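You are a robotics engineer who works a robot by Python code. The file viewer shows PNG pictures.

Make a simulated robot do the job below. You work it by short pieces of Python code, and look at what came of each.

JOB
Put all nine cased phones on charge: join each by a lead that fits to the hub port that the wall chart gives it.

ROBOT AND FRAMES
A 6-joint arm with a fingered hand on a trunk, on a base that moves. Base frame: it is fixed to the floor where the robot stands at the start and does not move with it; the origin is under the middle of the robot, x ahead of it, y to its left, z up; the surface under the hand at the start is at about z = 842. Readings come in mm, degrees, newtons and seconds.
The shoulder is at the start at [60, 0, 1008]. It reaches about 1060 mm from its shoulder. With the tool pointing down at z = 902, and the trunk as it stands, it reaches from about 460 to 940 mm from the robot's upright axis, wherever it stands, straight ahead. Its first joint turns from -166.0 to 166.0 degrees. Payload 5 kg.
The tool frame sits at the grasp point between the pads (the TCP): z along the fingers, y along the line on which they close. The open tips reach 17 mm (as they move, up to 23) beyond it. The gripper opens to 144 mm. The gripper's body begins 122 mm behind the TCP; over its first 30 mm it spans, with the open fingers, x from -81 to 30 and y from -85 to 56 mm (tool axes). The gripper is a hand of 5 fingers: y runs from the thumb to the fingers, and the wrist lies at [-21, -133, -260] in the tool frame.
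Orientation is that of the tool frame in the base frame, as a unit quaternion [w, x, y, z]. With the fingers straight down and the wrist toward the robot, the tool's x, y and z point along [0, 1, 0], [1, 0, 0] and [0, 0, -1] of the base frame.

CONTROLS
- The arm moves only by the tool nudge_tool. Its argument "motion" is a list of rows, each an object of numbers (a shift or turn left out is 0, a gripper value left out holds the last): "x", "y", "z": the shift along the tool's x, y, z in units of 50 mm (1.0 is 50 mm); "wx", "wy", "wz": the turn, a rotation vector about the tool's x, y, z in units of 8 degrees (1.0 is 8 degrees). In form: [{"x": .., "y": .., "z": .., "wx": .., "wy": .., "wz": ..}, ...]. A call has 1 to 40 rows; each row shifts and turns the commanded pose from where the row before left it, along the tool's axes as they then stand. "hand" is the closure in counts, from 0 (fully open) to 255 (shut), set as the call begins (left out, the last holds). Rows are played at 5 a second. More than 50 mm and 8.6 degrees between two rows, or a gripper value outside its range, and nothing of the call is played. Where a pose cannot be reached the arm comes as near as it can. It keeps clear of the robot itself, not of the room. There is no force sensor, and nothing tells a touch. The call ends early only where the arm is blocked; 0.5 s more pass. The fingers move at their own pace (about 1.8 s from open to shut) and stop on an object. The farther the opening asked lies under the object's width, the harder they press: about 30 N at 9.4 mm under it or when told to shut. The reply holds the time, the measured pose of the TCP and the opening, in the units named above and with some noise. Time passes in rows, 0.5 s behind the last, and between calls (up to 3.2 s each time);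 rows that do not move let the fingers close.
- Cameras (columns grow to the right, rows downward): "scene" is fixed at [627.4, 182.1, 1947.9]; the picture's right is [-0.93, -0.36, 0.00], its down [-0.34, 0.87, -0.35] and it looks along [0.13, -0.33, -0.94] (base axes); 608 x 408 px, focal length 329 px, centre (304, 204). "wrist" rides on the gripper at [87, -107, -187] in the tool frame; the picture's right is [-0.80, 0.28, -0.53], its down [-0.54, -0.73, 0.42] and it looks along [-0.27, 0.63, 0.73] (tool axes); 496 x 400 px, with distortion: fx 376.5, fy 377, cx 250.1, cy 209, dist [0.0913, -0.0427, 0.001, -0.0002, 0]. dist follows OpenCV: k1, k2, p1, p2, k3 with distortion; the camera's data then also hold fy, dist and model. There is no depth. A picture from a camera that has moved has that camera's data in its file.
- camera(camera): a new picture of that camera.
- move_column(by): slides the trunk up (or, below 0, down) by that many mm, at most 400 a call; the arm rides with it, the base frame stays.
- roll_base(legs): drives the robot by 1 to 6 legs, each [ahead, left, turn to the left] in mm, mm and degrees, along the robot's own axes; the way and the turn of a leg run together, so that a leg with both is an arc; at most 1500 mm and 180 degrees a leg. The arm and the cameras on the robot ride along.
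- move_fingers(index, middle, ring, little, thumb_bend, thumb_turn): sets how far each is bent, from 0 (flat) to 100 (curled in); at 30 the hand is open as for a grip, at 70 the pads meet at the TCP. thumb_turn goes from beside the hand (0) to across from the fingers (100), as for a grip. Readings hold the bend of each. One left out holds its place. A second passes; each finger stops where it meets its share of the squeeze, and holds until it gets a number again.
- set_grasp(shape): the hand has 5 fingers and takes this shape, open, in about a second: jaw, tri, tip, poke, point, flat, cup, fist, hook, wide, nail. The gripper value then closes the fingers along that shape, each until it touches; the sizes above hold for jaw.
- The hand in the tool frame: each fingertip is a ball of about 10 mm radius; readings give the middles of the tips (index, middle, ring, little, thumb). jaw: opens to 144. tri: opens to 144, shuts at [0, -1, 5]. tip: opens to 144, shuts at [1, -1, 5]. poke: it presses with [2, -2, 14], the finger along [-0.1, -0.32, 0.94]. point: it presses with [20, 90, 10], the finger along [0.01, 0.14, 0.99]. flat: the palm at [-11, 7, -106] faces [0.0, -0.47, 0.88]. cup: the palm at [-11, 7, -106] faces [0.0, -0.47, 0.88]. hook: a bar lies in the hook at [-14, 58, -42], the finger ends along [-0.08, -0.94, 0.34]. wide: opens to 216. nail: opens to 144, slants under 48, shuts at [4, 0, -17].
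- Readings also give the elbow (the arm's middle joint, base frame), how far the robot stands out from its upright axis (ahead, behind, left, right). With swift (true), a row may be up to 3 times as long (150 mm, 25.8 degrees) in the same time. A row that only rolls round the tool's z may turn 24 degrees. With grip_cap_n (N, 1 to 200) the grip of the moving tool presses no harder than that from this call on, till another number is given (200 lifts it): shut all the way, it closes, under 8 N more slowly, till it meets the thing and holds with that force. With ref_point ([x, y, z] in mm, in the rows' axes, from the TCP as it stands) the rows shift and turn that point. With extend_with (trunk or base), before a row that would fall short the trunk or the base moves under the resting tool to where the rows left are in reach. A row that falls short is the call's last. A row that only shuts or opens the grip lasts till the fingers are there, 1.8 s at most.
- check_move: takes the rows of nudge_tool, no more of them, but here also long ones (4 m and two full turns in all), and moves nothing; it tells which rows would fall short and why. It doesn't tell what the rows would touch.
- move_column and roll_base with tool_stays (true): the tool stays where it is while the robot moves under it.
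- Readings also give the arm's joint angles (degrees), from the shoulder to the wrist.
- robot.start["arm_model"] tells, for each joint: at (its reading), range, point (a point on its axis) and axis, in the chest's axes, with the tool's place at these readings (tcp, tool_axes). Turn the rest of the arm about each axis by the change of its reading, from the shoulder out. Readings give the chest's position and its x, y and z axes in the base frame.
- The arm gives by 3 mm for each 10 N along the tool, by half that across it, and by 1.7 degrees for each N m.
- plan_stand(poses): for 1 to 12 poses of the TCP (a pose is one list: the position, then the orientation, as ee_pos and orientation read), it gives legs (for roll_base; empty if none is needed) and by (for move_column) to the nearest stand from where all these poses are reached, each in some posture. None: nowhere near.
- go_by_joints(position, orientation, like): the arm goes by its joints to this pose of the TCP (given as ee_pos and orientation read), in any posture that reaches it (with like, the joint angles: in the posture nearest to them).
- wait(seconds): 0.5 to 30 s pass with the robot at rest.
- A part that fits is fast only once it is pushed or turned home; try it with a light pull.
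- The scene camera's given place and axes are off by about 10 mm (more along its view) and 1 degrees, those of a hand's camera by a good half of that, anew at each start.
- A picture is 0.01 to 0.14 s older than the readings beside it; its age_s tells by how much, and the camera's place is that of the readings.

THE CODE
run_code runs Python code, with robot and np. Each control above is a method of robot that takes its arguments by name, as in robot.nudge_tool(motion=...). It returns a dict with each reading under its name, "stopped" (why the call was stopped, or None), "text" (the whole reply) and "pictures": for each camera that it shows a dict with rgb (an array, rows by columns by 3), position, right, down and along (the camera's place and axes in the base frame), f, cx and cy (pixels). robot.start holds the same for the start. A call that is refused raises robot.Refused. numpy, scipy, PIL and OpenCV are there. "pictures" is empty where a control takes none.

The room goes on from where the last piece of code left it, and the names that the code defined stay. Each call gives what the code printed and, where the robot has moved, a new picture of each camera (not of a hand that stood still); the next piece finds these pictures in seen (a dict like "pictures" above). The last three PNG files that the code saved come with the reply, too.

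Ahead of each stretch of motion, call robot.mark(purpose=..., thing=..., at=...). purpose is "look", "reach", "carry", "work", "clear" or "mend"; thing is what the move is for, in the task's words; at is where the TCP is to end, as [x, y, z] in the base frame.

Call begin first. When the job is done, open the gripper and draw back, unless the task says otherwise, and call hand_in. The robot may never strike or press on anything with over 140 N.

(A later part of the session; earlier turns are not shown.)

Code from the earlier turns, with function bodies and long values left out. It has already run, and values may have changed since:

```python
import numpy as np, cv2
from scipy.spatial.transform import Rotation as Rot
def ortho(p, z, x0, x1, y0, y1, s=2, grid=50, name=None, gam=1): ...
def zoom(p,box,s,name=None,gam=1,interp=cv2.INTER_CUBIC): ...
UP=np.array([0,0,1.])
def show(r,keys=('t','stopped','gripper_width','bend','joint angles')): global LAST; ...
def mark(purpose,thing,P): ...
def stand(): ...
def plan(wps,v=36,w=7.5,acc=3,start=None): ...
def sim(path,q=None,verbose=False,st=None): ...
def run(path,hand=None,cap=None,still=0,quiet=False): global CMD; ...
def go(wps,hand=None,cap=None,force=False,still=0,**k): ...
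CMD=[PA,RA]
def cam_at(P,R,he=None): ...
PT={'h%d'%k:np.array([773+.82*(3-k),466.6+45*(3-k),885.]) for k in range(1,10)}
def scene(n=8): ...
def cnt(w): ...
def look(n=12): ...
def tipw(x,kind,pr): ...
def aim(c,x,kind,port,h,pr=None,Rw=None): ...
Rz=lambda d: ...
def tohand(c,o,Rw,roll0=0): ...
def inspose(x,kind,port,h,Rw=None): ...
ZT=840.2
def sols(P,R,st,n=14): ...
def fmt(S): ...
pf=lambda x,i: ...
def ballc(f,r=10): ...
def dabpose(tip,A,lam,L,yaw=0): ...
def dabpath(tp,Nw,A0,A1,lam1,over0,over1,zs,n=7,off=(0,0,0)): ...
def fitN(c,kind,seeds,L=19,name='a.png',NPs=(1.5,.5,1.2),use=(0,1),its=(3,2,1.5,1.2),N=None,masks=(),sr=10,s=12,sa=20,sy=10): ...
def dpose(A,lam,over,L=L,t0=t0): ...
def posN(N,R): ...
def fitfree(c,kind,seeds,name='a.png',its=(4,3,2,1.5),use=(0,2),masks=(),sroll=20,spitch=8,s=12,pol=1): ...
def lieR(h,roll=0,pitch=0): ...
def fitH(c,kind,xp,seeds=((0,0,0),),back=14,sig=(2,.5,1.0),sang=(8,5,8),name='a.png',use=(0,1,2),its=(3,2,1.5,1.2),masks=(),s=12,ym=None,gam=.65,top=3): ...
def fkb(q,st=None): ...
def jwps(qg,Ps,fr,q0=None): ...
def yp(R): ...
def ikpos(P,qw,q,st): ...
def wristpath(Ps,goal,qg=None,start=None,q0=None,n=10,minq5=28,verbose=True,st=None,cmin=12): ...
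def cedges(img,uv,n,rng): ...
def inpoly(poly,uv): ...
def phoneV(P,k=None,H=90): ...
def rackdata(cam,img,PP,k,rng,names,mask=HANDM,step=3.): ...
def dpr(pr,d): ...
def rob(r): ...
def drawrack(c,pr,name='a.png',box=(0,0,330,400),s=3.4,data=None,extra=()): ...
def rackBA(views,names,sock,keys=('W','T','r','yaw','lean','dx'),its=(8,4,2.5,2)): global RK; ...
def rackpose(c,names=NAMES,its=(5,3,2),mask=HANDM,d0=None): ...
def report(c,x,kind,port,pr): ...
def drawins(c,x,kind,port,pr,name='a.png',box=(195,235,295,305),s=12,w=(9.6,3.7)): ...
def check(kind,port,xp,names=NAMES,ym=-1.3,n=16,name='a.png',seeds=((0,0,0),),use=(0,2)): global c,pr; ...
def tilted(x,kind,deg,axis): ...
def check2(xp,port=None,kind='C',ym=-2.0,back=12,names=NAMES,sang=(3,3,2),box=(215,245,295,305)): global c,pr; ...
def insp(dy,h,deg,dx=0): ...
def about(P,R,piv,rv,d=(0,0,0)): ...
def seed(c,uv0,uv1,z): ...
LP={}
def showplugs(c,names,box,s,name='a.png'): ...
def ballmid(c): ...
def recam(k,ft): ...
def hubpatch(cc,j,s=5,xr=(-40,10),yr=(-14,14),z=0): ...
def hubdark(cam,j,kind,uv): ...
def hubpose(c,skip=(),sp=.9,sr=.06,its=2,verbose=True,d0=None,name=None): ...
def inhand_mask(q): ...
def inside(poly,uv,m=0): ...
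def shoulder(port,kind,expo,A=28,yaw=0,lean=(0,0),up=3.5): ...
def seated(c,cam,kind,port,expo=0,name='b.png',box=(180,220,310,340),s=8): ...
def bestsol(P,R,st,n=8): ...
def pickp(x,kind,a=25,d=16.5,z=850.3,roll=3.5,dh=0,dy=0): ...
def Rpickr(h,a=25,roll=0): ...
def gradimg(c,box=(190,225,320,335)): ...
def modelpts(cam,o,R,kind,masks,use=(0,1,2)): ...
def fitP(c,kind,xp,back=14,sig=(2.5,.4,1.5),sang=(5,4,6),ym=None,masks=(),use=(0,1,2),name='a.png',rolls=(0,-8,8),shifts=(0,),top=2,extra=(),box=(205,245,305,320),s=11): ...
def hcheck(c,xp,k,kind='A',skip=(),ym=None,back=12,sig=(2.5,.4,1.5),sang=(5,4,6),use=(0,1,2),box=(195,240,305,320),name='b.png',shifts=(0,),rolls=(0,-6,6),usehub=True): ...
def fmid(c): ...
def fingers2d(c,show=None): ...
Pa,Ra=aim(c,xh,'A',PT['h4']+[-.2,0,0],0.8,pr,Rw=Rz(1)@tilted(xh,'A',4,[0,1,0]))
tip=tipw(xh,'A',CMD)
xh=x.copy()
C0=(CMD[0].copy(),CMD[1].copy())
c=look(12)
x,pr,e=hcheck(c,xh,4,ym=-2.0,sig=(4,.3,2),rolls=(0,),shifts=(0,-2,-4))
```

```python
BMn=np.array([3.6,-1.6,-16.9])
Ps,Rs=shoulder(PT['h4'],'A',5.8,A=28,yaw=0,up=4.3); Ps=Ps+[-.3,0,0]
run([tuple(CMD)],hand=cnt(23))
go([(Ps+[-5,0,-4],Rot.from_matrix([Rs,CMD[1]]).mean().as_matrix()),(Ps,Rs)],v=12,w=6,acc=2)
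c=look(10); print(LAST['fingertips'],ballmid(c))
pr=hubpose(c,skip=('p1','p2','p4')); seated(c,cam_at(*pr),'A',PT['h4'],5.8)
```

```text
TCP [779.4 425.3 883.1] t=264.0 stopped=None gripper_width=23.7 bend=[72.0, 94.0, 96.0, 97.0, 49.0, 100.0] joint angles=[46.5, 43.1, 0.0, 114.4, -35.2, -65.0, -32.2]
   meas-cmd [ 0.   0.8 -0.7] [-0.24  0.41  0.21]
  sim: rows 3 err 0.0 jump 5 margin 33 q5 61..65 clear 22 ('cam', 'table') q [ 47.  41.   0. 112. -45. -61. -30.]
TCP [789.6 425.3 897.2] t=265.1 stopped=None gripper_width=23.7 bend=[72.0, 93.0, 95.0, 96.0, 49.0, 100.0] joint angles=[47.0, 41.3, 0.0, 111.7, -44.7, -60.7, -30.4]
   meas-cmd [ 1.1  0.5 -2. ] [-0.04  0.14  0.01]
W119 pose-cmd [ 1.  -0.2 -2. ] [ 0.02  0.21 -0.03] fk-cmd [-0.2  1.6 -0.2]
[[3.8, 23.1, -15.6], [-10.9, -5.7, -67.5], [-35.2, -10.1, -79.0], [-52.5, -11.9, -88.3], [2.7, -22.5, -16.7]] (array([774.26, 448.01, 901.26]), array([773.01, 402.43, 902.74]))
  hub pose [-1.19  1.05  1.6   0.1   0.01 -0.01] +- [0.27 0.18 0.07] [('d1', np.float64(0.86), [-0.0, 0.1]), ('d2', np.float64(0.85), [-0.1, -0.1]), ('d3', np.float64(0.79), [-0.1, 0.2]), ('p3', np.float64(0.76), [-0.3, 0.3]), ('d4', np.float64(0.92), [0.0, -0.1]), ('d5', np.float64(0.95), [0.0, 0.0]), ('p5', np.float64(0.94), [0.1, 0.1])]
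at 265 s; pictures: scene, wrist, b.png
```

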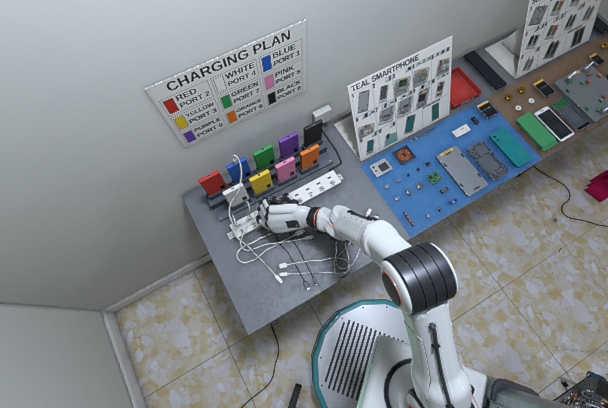

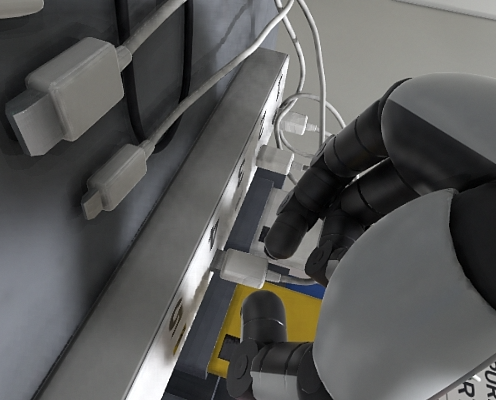

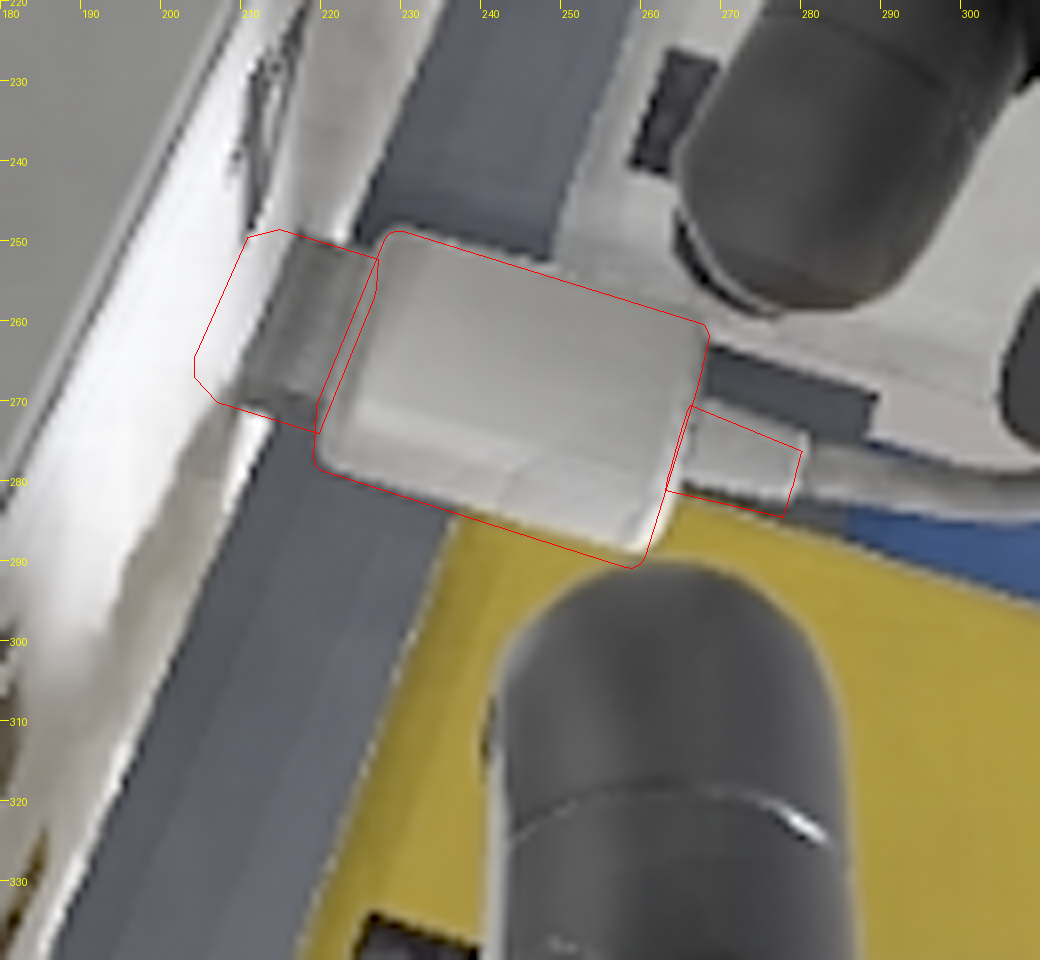

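```python
def press(Ps,Rs,D,cap=13,ds=None):
    run([(Ps,Rs)],hand=255,cap=cap)
    run([(Ps-UP*d+[a,b,0],Rs) for d,a,b in (ds or ((2.5,0,0),(5.5,0,0),(8.5,0,0),(D-3,.3,.5),(D-1.3,0,-.4),(D,0,0)))],still=1)
Ps=Ps+[0,-.4,0]
press(Ps,Rs,14)
c=look(10); print(LAST['fingertips'],ballmid(c))
pr=hubpose(c,skip=('p1','p2','p4')); print(pr[0]-CMD[0]); seated(c,cam_at(*pr),'A',PT['h4'],0)
```

```text
TCP [789.  425.7 898.6] t=266.8 stopped=None gripper_width=8.4 bend=[74.0, 97.0, 99.0, 100.0, 52.0, 100.0] joint angles=[47.1, 41.2, 0.0, 111.7, -44.8, -60.8, -30.3]
   meas-cmd [ 0.6  1.3 -0.6] [ 0.01  0.16 -0.08]
TCP [788.3 425.1 891.7] t=268.5 stopped=None gripper_width=10.3 bend=[74.0, 100.0, 100.0, 100.0, 52.0, 100.0] joint angles=[47.2, 42.4, 0.0, 111.1, -44.2, -61.3, -30.9]
   meas-cmd [-0.2  0.7  6.5] [ 0.16 -0.16  0.09]
W120 pose-cmd [0.1 0.4 6.7] [ 0.16 -0.06  0.05] fk-cmd [1.6 0.2 7.8]
[[5.1, 13.1, -17.0], [-12.8, -3.4, -83.3], [-35.0, -7.4, -93.0], [-51.6, -7.7, -100.3], [1.1, -15.6, -18.6]] (array([771.34, 438.23, 895.4 ]), array([771.34, 409.51, 899.61]))
  hub pose [-0.08  0.23 -0.17  0.04  0.   -0.01] +- [0.34 0.21 0.07] [('d1', np.float64(0.82), [0.2, -0.6]), ('d2', np.float64(0.88), [-0.1, 0.0]), ('d3', np.float64(0.82), [-0.1, 0.4]), ('p3', np.float64(0.67), [1.5, -4.7]), ('d5', np.float64(0.93), [0.0, -0.1]), ('p5', np.float64(0.91), [0.0, 0.3])]
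[0.04 0.67 6.53]
at 268 s; pictures: scene, wrist, b.png
```

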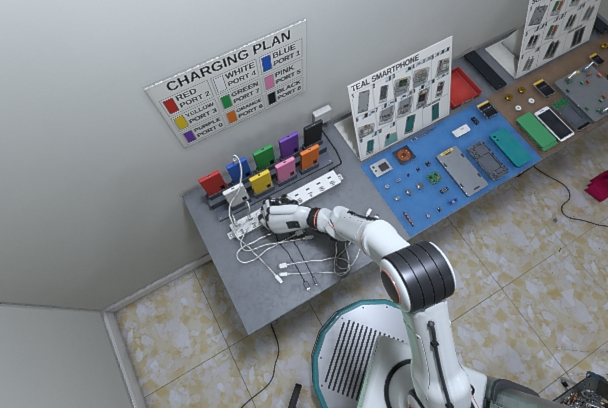

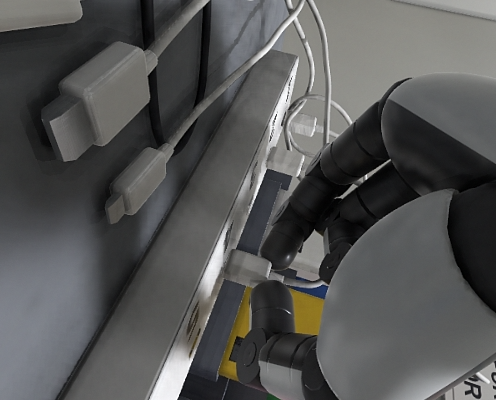

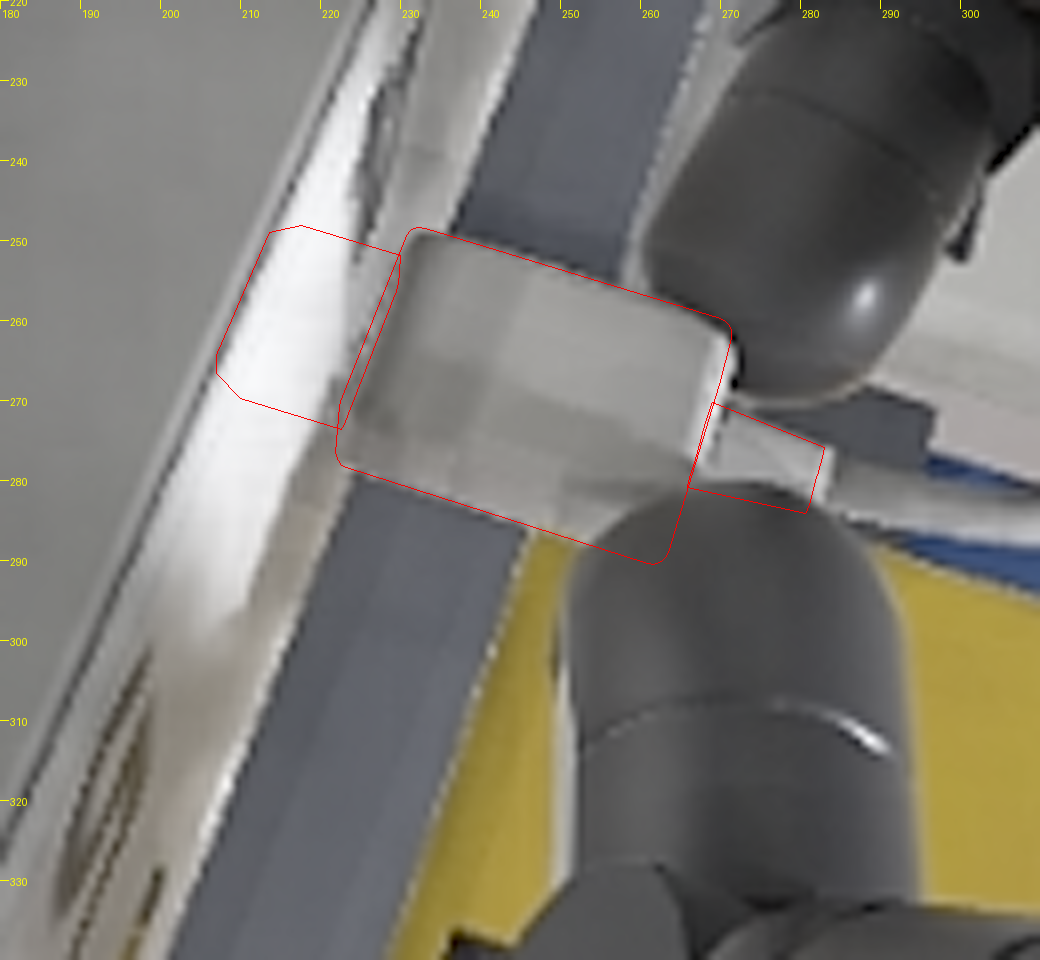

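```python
Pq=CMD[0].copy()
run([(Pq+[.8,0,-.6],Rs),(Pq+[0,0,-1.0],Rs)])
run([(Pq+[0,0,z],Rs) for z in (2,5.5,8.5)],still=1)
c=look(10); print(LAST['fingertips'])
pr=hubpose(c,skip=('p1','p2','p4','p3')); print(pr[0]-CMD[0]); seated(c,cam_at(*pr),'A',PT['h4'],0)
sc=scene(12); ortho(sc,ZT+5,430,900,230,720,s=2.4,name='a.png',gam=.8)
```

```text
TCP [789.  425.2 891. ] t=269.0 stopped=None gripper_width=10.7 bend=[74.0, 100.0, 100.0, 100.0, 52.0, 100.0] joint angles=[47.2, 42.5, 0.0, 111.1, -44.2, -61.3, -31.0]
   meas-cmd [0.6 0.8 6.8] [ 0.16 -0.16  0.09]
TCP [787.8 424.8 893.2] t=269.9 stopped=None gripper_width=9.5 bend=[74.0, 100.0, 100.0, 100.0, 52.0, 100.0] joint angles=[47.2, 41.9, 0.0, 111.5, -44.4, -61.0, -30.7]
   meas-cmd [-0.6  0.4 -0.5] [0.05 0.17 0.07]
W121 pose-cmd [-0.1 -0.3 -0.2] [ 0.03  0.21 -0.  ] fk-cmd [-0.1 -0.1  1.1]
[[5.3, 12.8, -17.0], [-12.8, -3.4, -83.3], [-35.0, -7.4, -93.0], [-51.6, -7.7, -100.3], [1.8, -17.7, -18.7]]
  hub pose [-0.78  0.79 -0.43  0.09  0.01 -0.01] +- [0.37 0.23 0.08] [('d1', np.float64(0.85), [-0.1, 0.0]), ('d2', np.float64(0.83), [0.2, -0.7]), ('d3', np.float64(0.83), [-0.1, 0.3]), ('d5', np.float64(0.92), [0.0, -0.1]), ('p5', np.float64(0.92), [-0.4, 1.5])]
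[-0.93  0.45 -0.66]
at 270 s; pictures: scene, wrist, b.png, a.png
```

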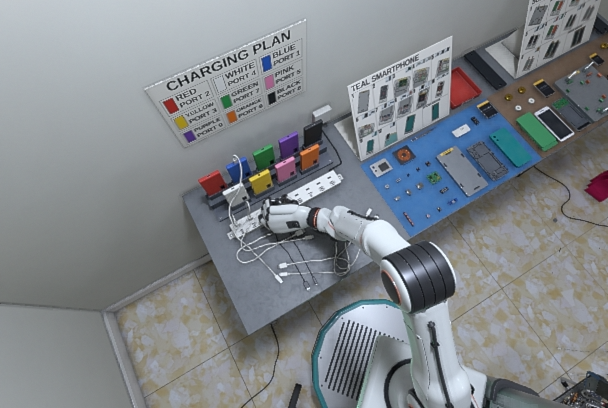

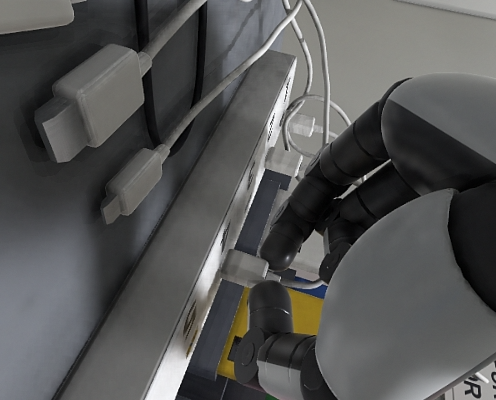

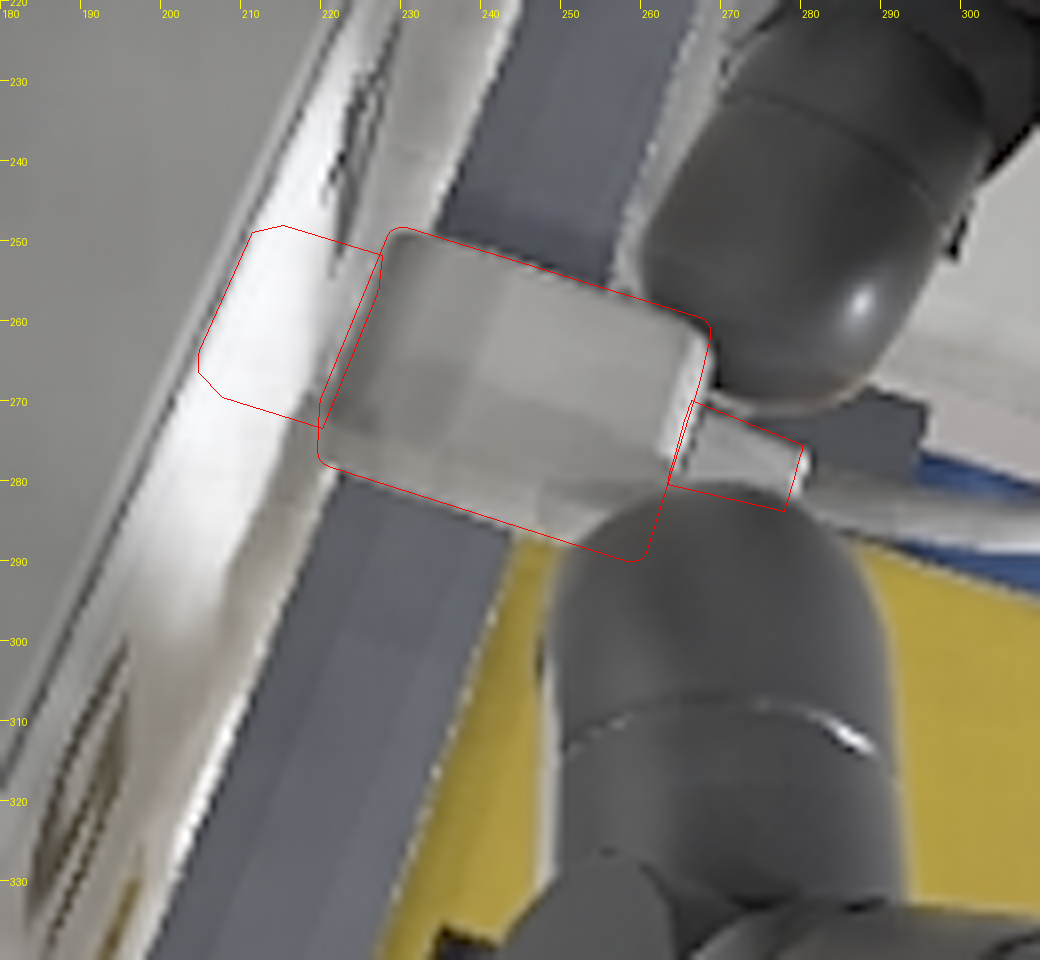

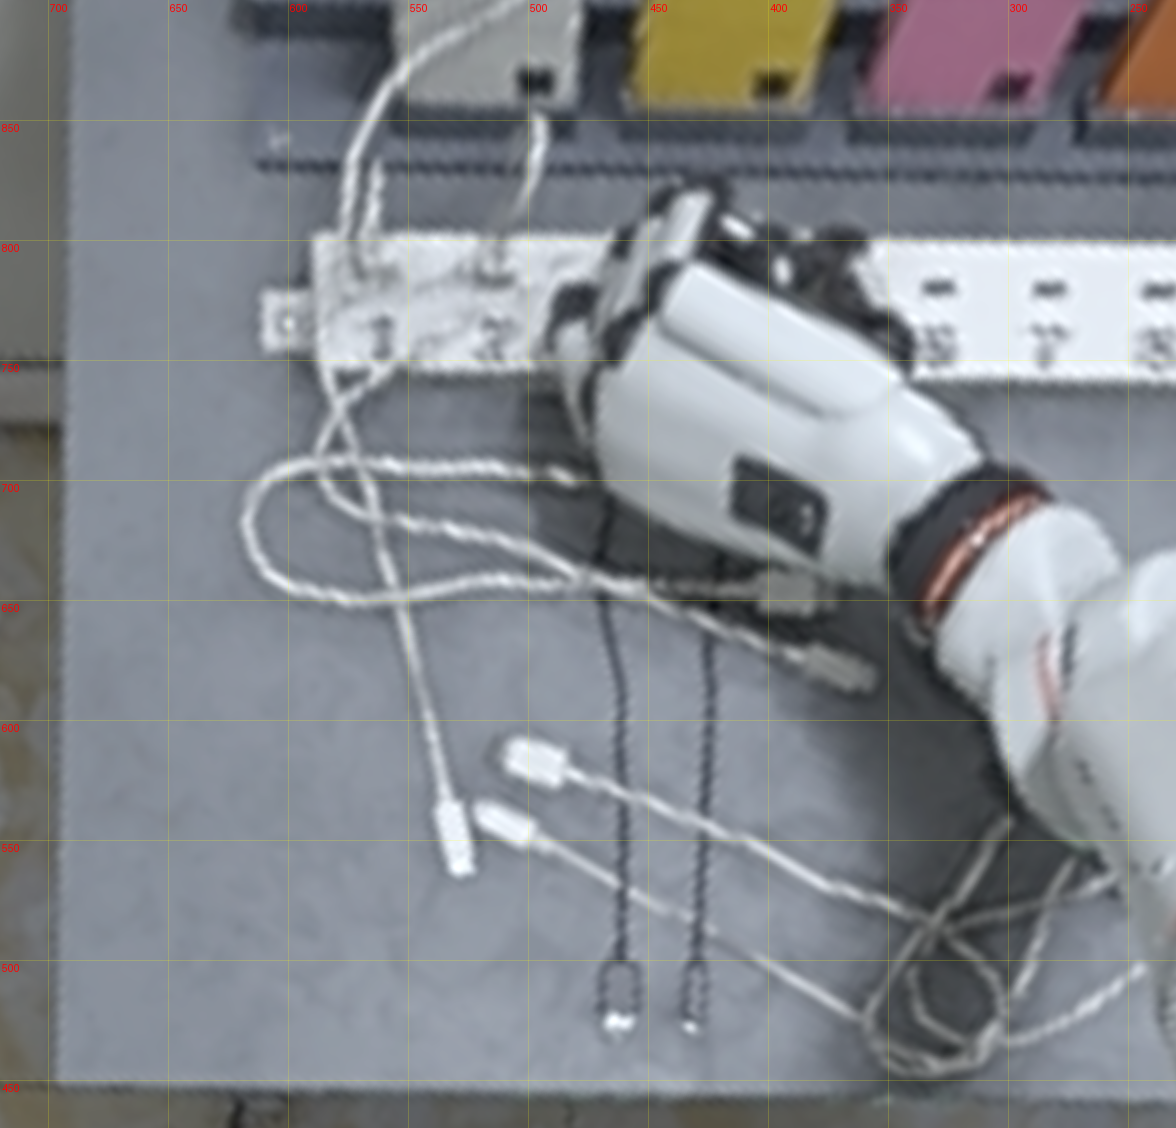

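```python
FULL=[1,2,4]
LP['L4C']=np.array([617,363,-108.])
def leave_to(Pg,Rg,via,thing,thing2,opening=24,back=35,up=8,go_=True):
    Pw=CMD[0]-CMD[1][:,2]*back+UP*up; st0=(Pw,CMD[1])
    W=wristpath(via,(Pg,Rg),start=st0); path=plan([st0]+W); ok,q=sim(path); assert ok
    if not go_: return path
    mark('clear',thing,Pw); run([tuple(CMD)],hand=cnt(opening))
    mark('reach',thing2,Pg); run(path)
Pg,Rg=pickp(LP['L4C'],'C',z=850.3+17,roll=0,dh=-14,d=16)
leave_to(Pg,Rg,[[710,410,955],[645,385,925]],'hub plug of the lead for the white phone','phone plug of the lead for the white phone',opening=24)
c=look(); zoom(c,(150,200,350,400),5,'a.png',gam=.7)
```

```text
wristpath turn 119 (direct 102) clear 72 (15, 0) [[1, 32, 5], [5, 42, 11], [10, 55, 15], [23, 73, 13], [45, 99, 5]]
  sim: rows 19 err 0.0 jump 14 margin 29 q5 62..129 clear 26 ('curl2', 'table') q [  35.   67.    0.   54. -129. -129.   90.]
TCP [788.  425.  893.1] t=271.2 stopped=None gripper_width=25.2 bend=[72.0, 93.0, 95.0, 97.0, 48.0, 100.0] joint angles=[47.2, 42.0, 0.0, 111.5, -44.3, -61.1, -30.8]
   meas-cmd [-0.4  0.6 -0.6] [ 0.14  0.1  -0.01]
TCP [620.8 376.  849.9] t=275.5 stopped=None gripper_width=25.2 bend=[72.0, 93.0, 95.0, 96.0, 48.0, 100.0] joint angles=[34.8, 67.2, 0.0, 52.7, -128.1, -130.6, 91.1]
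   meas-cmd [ 1.1  0.9 -0.6] [-0.34  0.45 -0.03]
W122 pose-cmd [1.2 0.4 0.2] [-0.3   0.41 -0.02] fk-cmd [0.6 0.2 2.3]
at 276 s; pictures: scene, wrist, a.png
```

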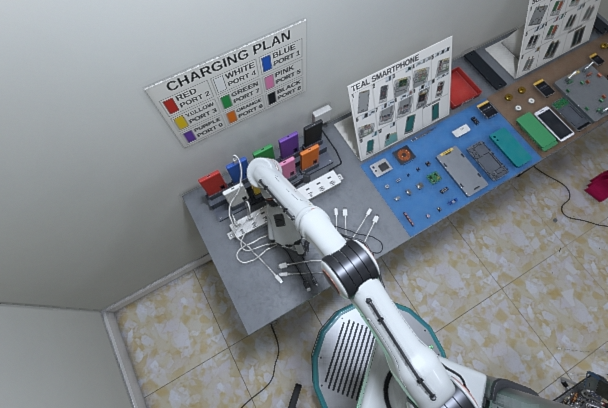

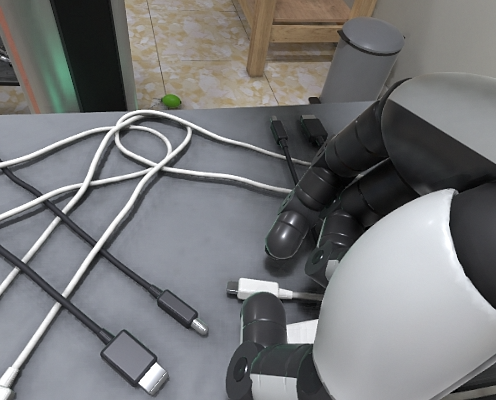

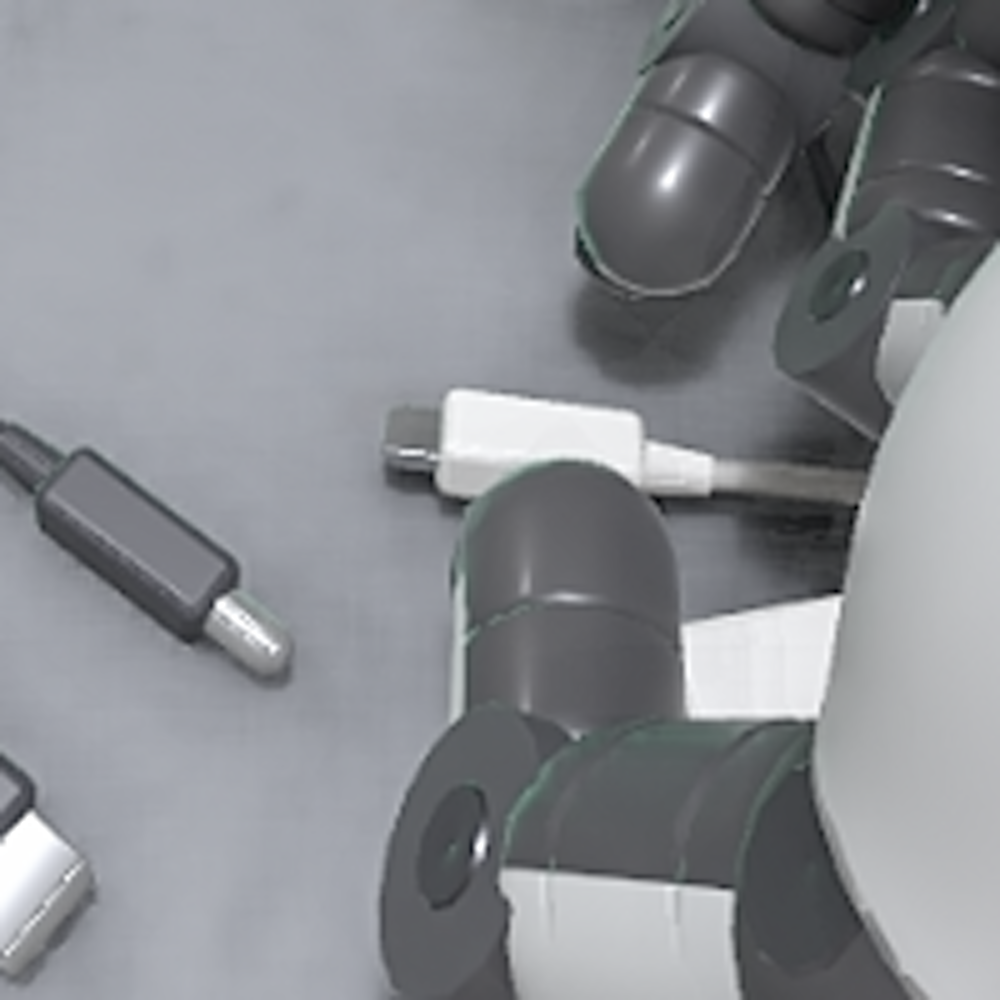

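```python
s0=seed(c,(239,286),(278,292),6.5); print(s0)
xf,(o,Rw)=fitfree(c,'C',[s0+[r,0] for r in(0,-20,20,90,70)],name='a.png')
ortho(c,ZT+8,590,690,280,420,s=8,grid=10,name='b.png',gam=.7)
```

```text
[np.float64(616.6775595634874), np.float64(363.87454312037534), np.float64(-110.65142980203419)]
   77.8 [ 617.   363.7 -109.9   23.2   -1. ] +- [0.1 0.1 1.  2.  1.9]
   77.7 [ 617.   363.7 -109.9   23.    -1. ] +- [0.1 0.1 1.  2.  1.9]
   75.8 [ 617.6  363.2 -111.6  100.1   -4.4] +- [0.1 0.1 1.  1.8 1.8]
at 276 s; pictures: a.png, b.png
```

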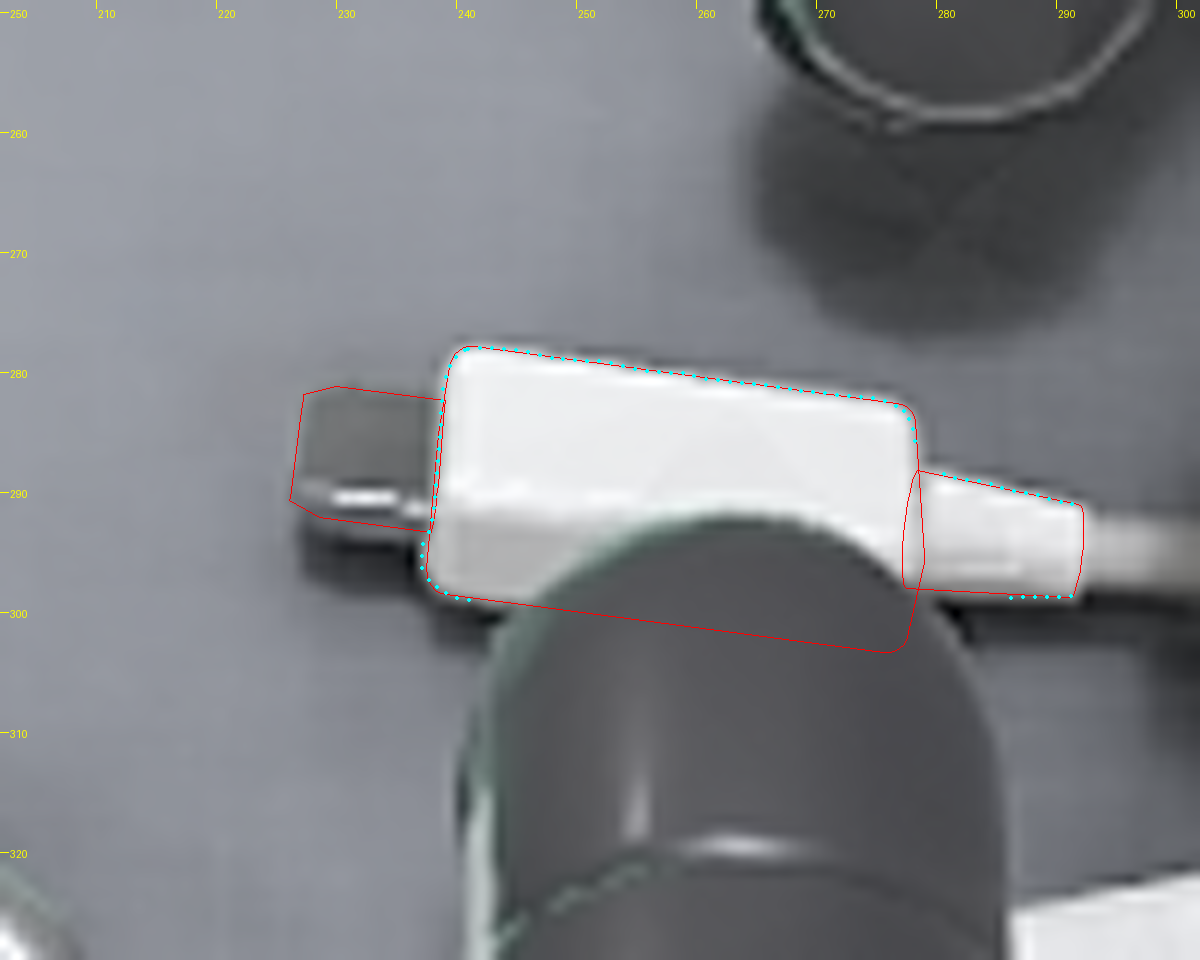

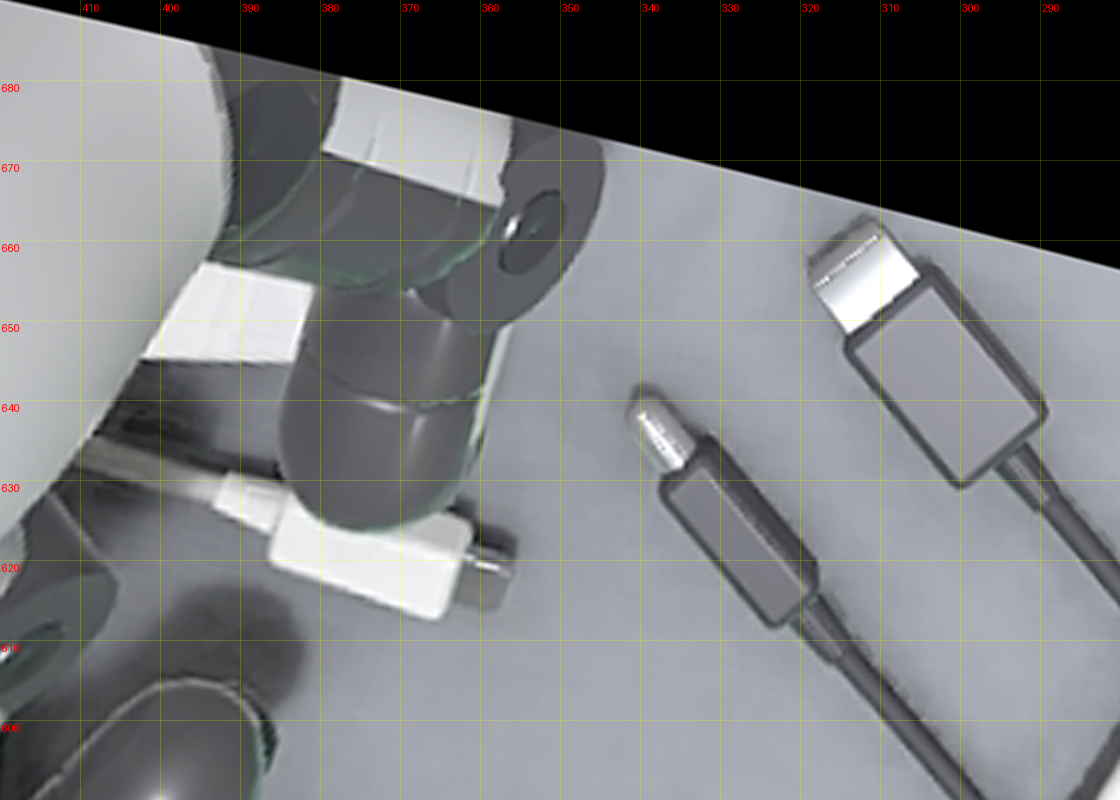

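```python
LP['L4C']=xf[:3].copy()
Pg,Rg=pickp(LP['L4C'],'C',z=850.2,roll=0,dh=-9,d=16.5,dy=1.8); Pg=Pg-[1,.4,0]
mark('reach','phone plug of the lead for the white phone',Pg)
go([(Pg+UP*6,Rg),(Pg,Rg)],v=10,acc=2,hand=cnt(19))
print(LAST['fingertips'])
run([(Pg,Rg)],hand=255,cap=10,still=1)
c=look(); print(LAST['fingertips'],ballmid(c))
xf,(o,Rw)=fitfree(c,'C',[list(LP['L4C'])+[r,0] for r in(0,-20,20,90,70)],name='a.png')
xp=tohand(c,o,Rw,xf[3]); print(xp)
x=fitP(c,'C',xp,name='b.png',sig=(2,.5,1),rolls=(0,-10,10))
```

```text
sim: rows 3 err 0.0 jump 2 margin 32 q5 127..128 clear 9 ('curl2', 'table') q [  34.   68.    0.   54. -132. -127.   86.]
TCP [619.  376.9 834.7] t=276.6 stopped=None gripper_width=16.7 bend=[74.0, 95.0, 97.0, 98.0, 51.0, 100.0] joint angles=[34.0, 68.3, 0.0, 53.3, -131.0, -128.2, 87.4]
   meas-cmd [1.  0.5 1.3] [-0.06  0.42 -0.14]
[[5.1, 14.8, -17.4], [-11.6, -6.2, -71.4], [-34.7, -8.4, -83.8], [-51.8, -10.7, -92.5], [2.7, -18.9, -20.3]]
TCP [619.1 377.  834.9] t=277.7 stopped=None gripper_width=9.7 bend=[74.0, 94.0, 96.0, 97.0, 52.0, 100.0] joint angles=[34.0, 68.2, 0.0, 53.3, -131.0, -128.2, 87.4]
   meas-cmd [1.1 0.7 1.5] [-0.06  0.42 -0.14]
W123 pose-cmd [ 1.4 -0.5  1.6] [-0.06  0.43 -0.12] fk-cmd [0.4 0.3 3. ]
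[[3.8, 13.7, -16.3], [-11.8, -4.8, -70.0], [-36.0, -10.5, -80.9], [-51.5, -11.2, -89.5], [2.9, -15.6, -18.7]] (array([609.25, 385.57, 851.45]), array([635.76, 372.93, 853.06]))
   57.5 [ 614.9  364.4 -115.    24.8   -2. ] +- [0.1 0.1 0.7 1.7 1.2]
   53.5 [ 616.   363.9 -112.6   94.1    1.5] +- [0.3 0.1 0.9 1.6 1.5]
   53.4 [ 616.   363.9 -112.5   94.3    1.5] +- [0.3 0.1 0.9 1.6 1.5]
[15.42 -1.59 -4.09 27.29 -4.1  24.83]
   fit 49.6 [15.2 -1.6 -3.9 27.2 -4.2 22.7] tip [21.3 -2.1 -0.8]
   fit 49.5 [15.3 -1.6 -3.9 28.  -3.6 23.3] tip [21.4 -2.  -0.7]
at 278 s; pictures: scene, wrist, a.png, b.png
```

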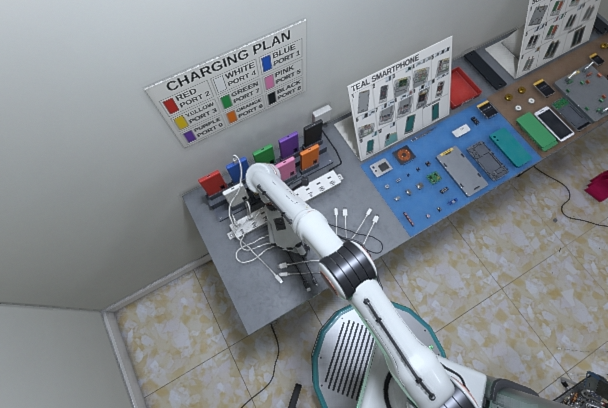

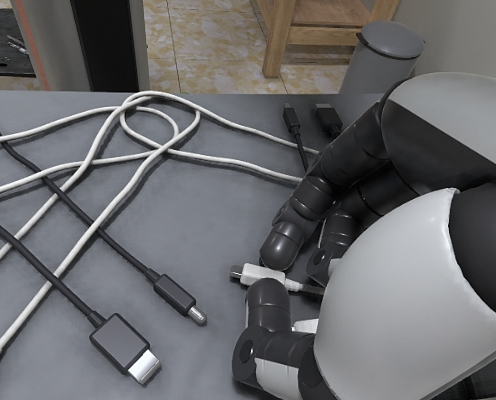

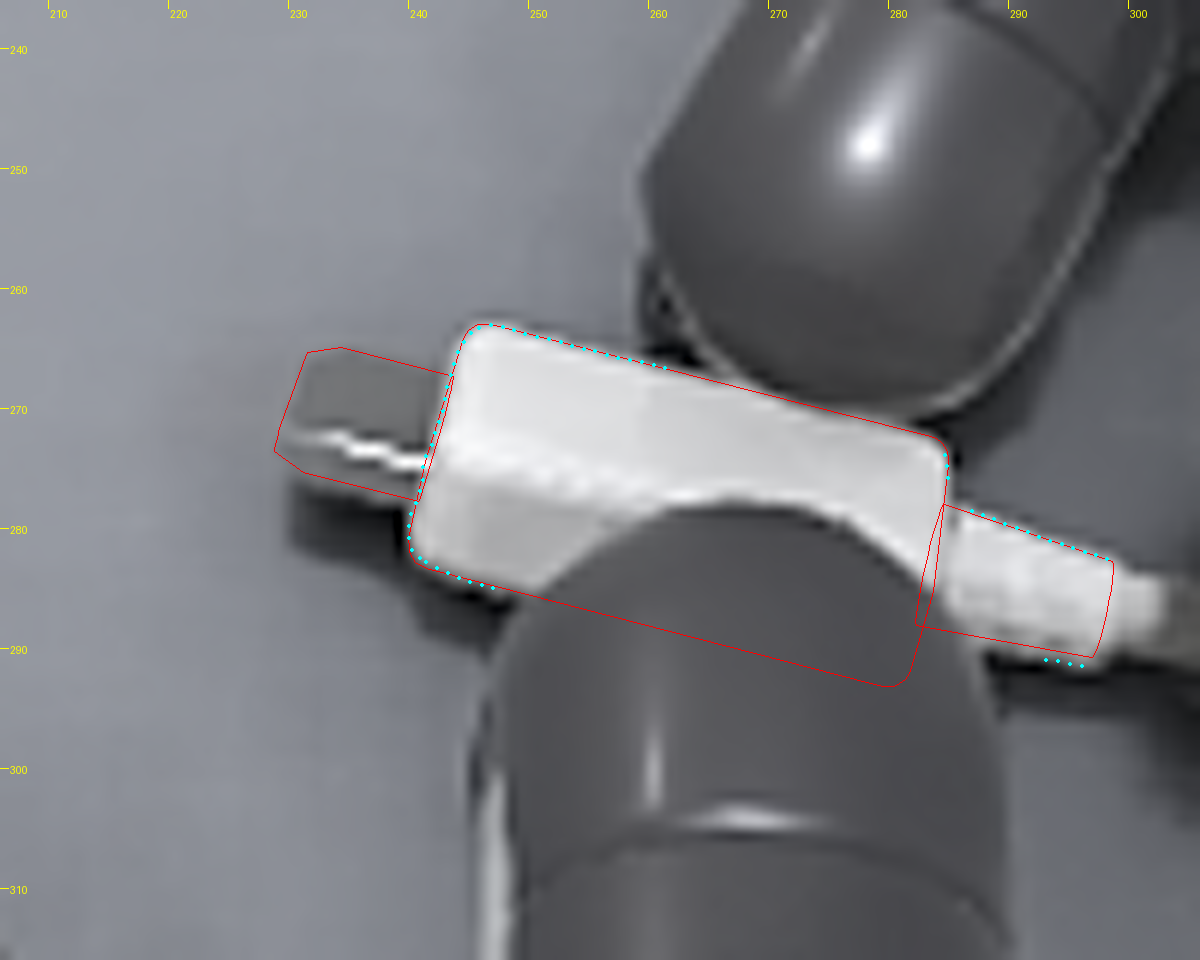

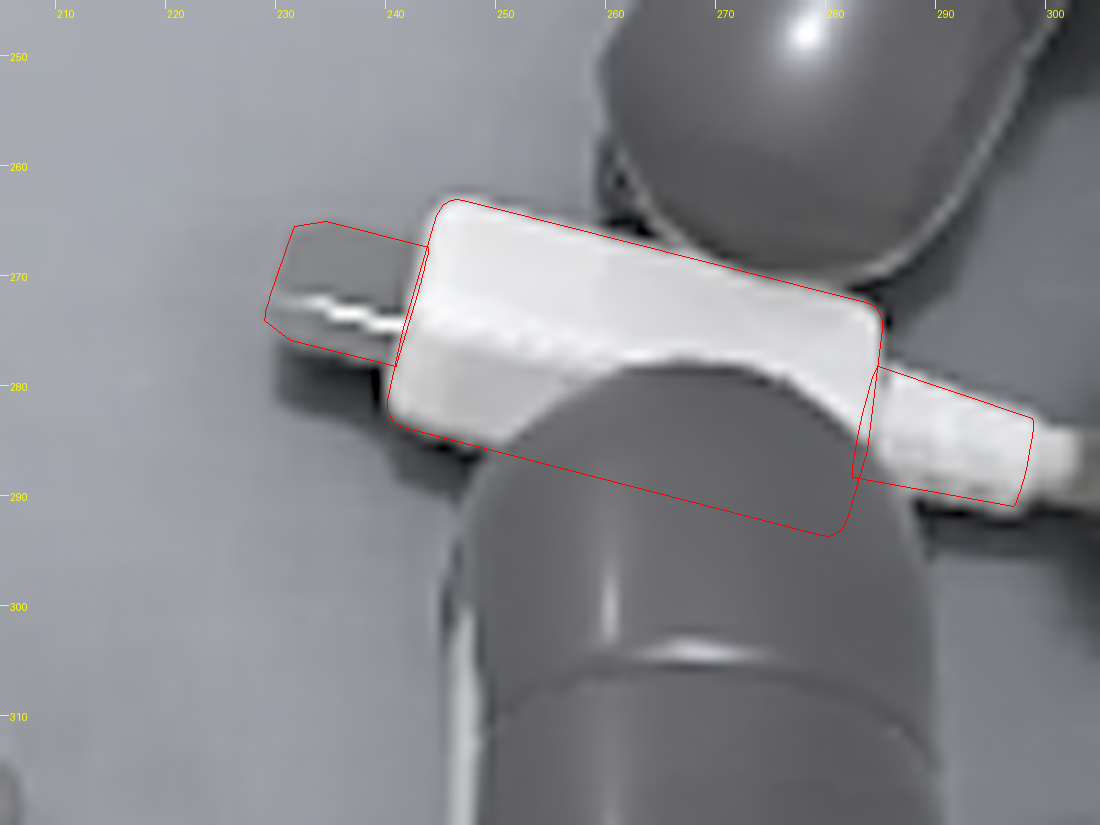

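```python
xh=x.copy(); F0=fingers2d(c); print(F0)
Pi,Ri=inspose(xh,'C',PT['white'],10); print(yp(Ri),fmt(sols(Pi,Ri,stand())))
mark('carry','phone plug of the lead for the white phone',Pi)
Pc,Rc=CMD[0].copy(),CMD[1].copy()
run([(Pc+[0,0,z],Rc) for z in (4,10,18,26)])
c=look(); print(LAST['fingertips'],fingers2d(c))
x=fitP(c,'C',xh,back=12,name='b.png',sig=(2,.4,2),sang=(6,5,15),rolls=(0,-12,-25,12))
```

```text
[[  4.08  12.56]
 [  3.63 -15.43]]
[22. 27.  4.] [44, 44, 84, -72, -73, 7] m63 c41knuc | [44, 44, 84, 67, 73, 146] m26 c41knuc
TCP [619.  377.1 860.7] t=279.0 stopped=None gripper_width=6.0 bend=[74.0, 99.0, 100.0, 100.0, 54.0, 100.0] joint angles=[34.0, 65.6, 0.0, 54.6, -129.6, -130.4, 88.9]
   meas-cmd [1.  0.8 1.3] [ 0.12  0.46 -0.05]
W124 pose-cmd [1.4 0.8 1.3] [ 0.07  0.36 -0.12] fk-cmd [-0.3  0.1  1. ]
[[3.8, 12.3, -16.1], [-12.0, -4.5, -79.0], [-35.7, -5.9, -89.3], [-52.0, -8.6, -97.8], [3.3, -14.2, -18.3]] [[  4.09  11.56]
 [  3.23 -13.37]]
   fit 37.7 [15.7 -0.6 -5.9 18.8 -0.1 38.3] tip [22.2 -0.7 -3.7]
   fit 29.0 [14.9 -0.9 -3.7 23.2 -0.8  5.3] tip [21.2 -1.  -1. ]
at 279 s; pictures: scene, wrist, b.png
```

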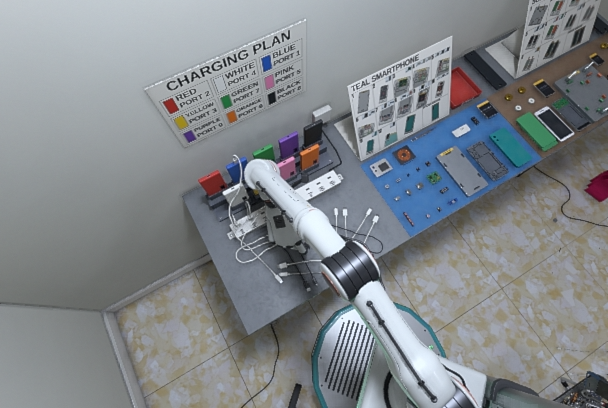

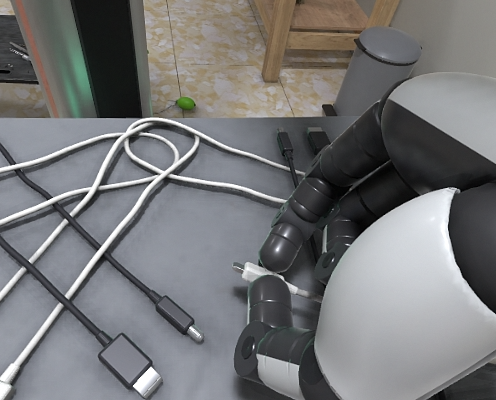

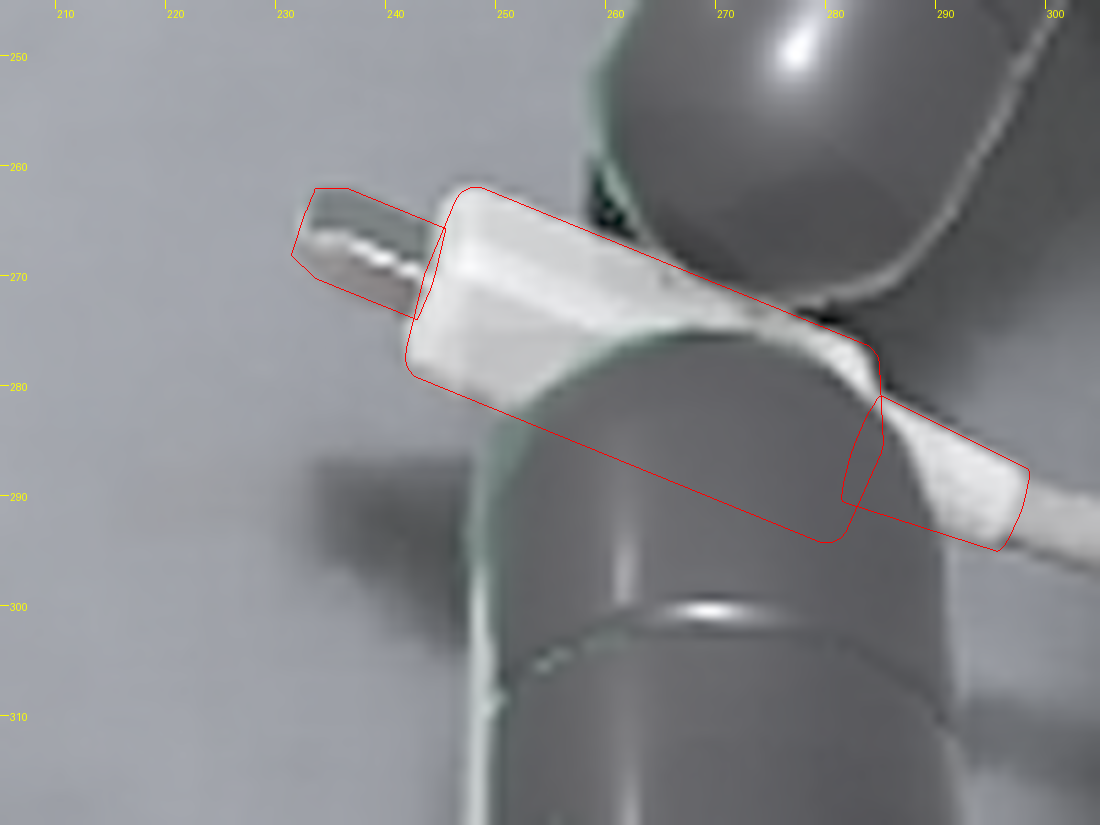

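```python
xh=x.copy()
Pi,Ri=inspose(xh,'C',PT['white'],14); print(yp(Ri),fmt(sols(Pi,Ri,stand())))
W=wristpath([[635,400,925],[690,450,1010],[790,500,1060]],(Pi,Ri))
path=plan(W); ok,q=sim(path); assert ok
print([ (tipw(xh,'C',p)).round(0).tolist() for p in path[::2]])
k=[i for i,p in enumerate(path) if p[0][2]>945][0]
p1=plan([path[2],path[k]]); sim(p1); run(p1)
c=look(); print(LAST['fingertips'],fingers2d(c))
x=fitP(c,'C',xh,back=12,name='b.png',sig=(2,.4,2),sang=(6,5,15),rolls=(0,-12,-25,12))
```

```text
[37. 19.  0.] [47, 53, 71, -72, -92, 7] m65 c34thum | [47, 53, 71, 54, 92, 132] m40 c34thum
  wristpath turn 102 (direct 98) clear 66 (0, 0) [[57, 104, 3], [52, 82, 6], [50, 59, 4], [47, 39, 0], [41, 24, -1]]
  sim: rows 16 err 0.0 jump 8 margin 35 q5 92..128 clear 34 ('thumb', 'front') q [ 47.  53.   0.  71. -72. -92.   7.]
[[610.0, 360.0, 876.0], [612.0, 367.0, 897.0], [622.0, 381.0, 927.0], [643.0, 405.0, 966.0], [679.0, 436.0, 1004.0], [734.0, 467.0, 1034.0], [795.0, 495.0, 1042.0], [843.0, 515.0, 1016.0]]
  sim: rows 7 err 0.0 jump 6 margin 34 q5 118..128 clear 42 ('curl2', 'table') q [  45.   48.    0.   70. -112. -118.   63.]
TCP [644.7 409.8 945.9] t=280.9 stopped=None gripper_width=5.0 bend=[74.0, 100.0, 100.0, 100.0, 54.0, 100.0] joint angles=[44.8, 48.6, 0.0, 69.8, -112.1, -118.0, 62.9]
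   meas-cmd [1.1 0.1 0.8] [0.05 0.13 0.13]
W125 pose-cmd [ 1.  -0.2  1.3] [0.03 0.1  0.17] fk-cmd [-0.4  0.4  1.6]
[[4.3, 12.7, -15.1], [-12.0, -3.2, -82.8], [-36.1, -6.6, -91.3], [-52.3, -7.2, -98.8], [2.9, -14.4, -18.5]] [[  4.24  12.05]
 [  4.26 -13.35]]
   fit 22.6 [15.7  0.2 -5.8 15.4  4.2 36. ] tip [22.3  0.7 -4. ]
   fit 22.6 [15.7  0.1 -6.  14.9  4.  35.9] tip [22.4  0.6 -4.2]
at 281 s; pictures: scene, wrist, b.png
```

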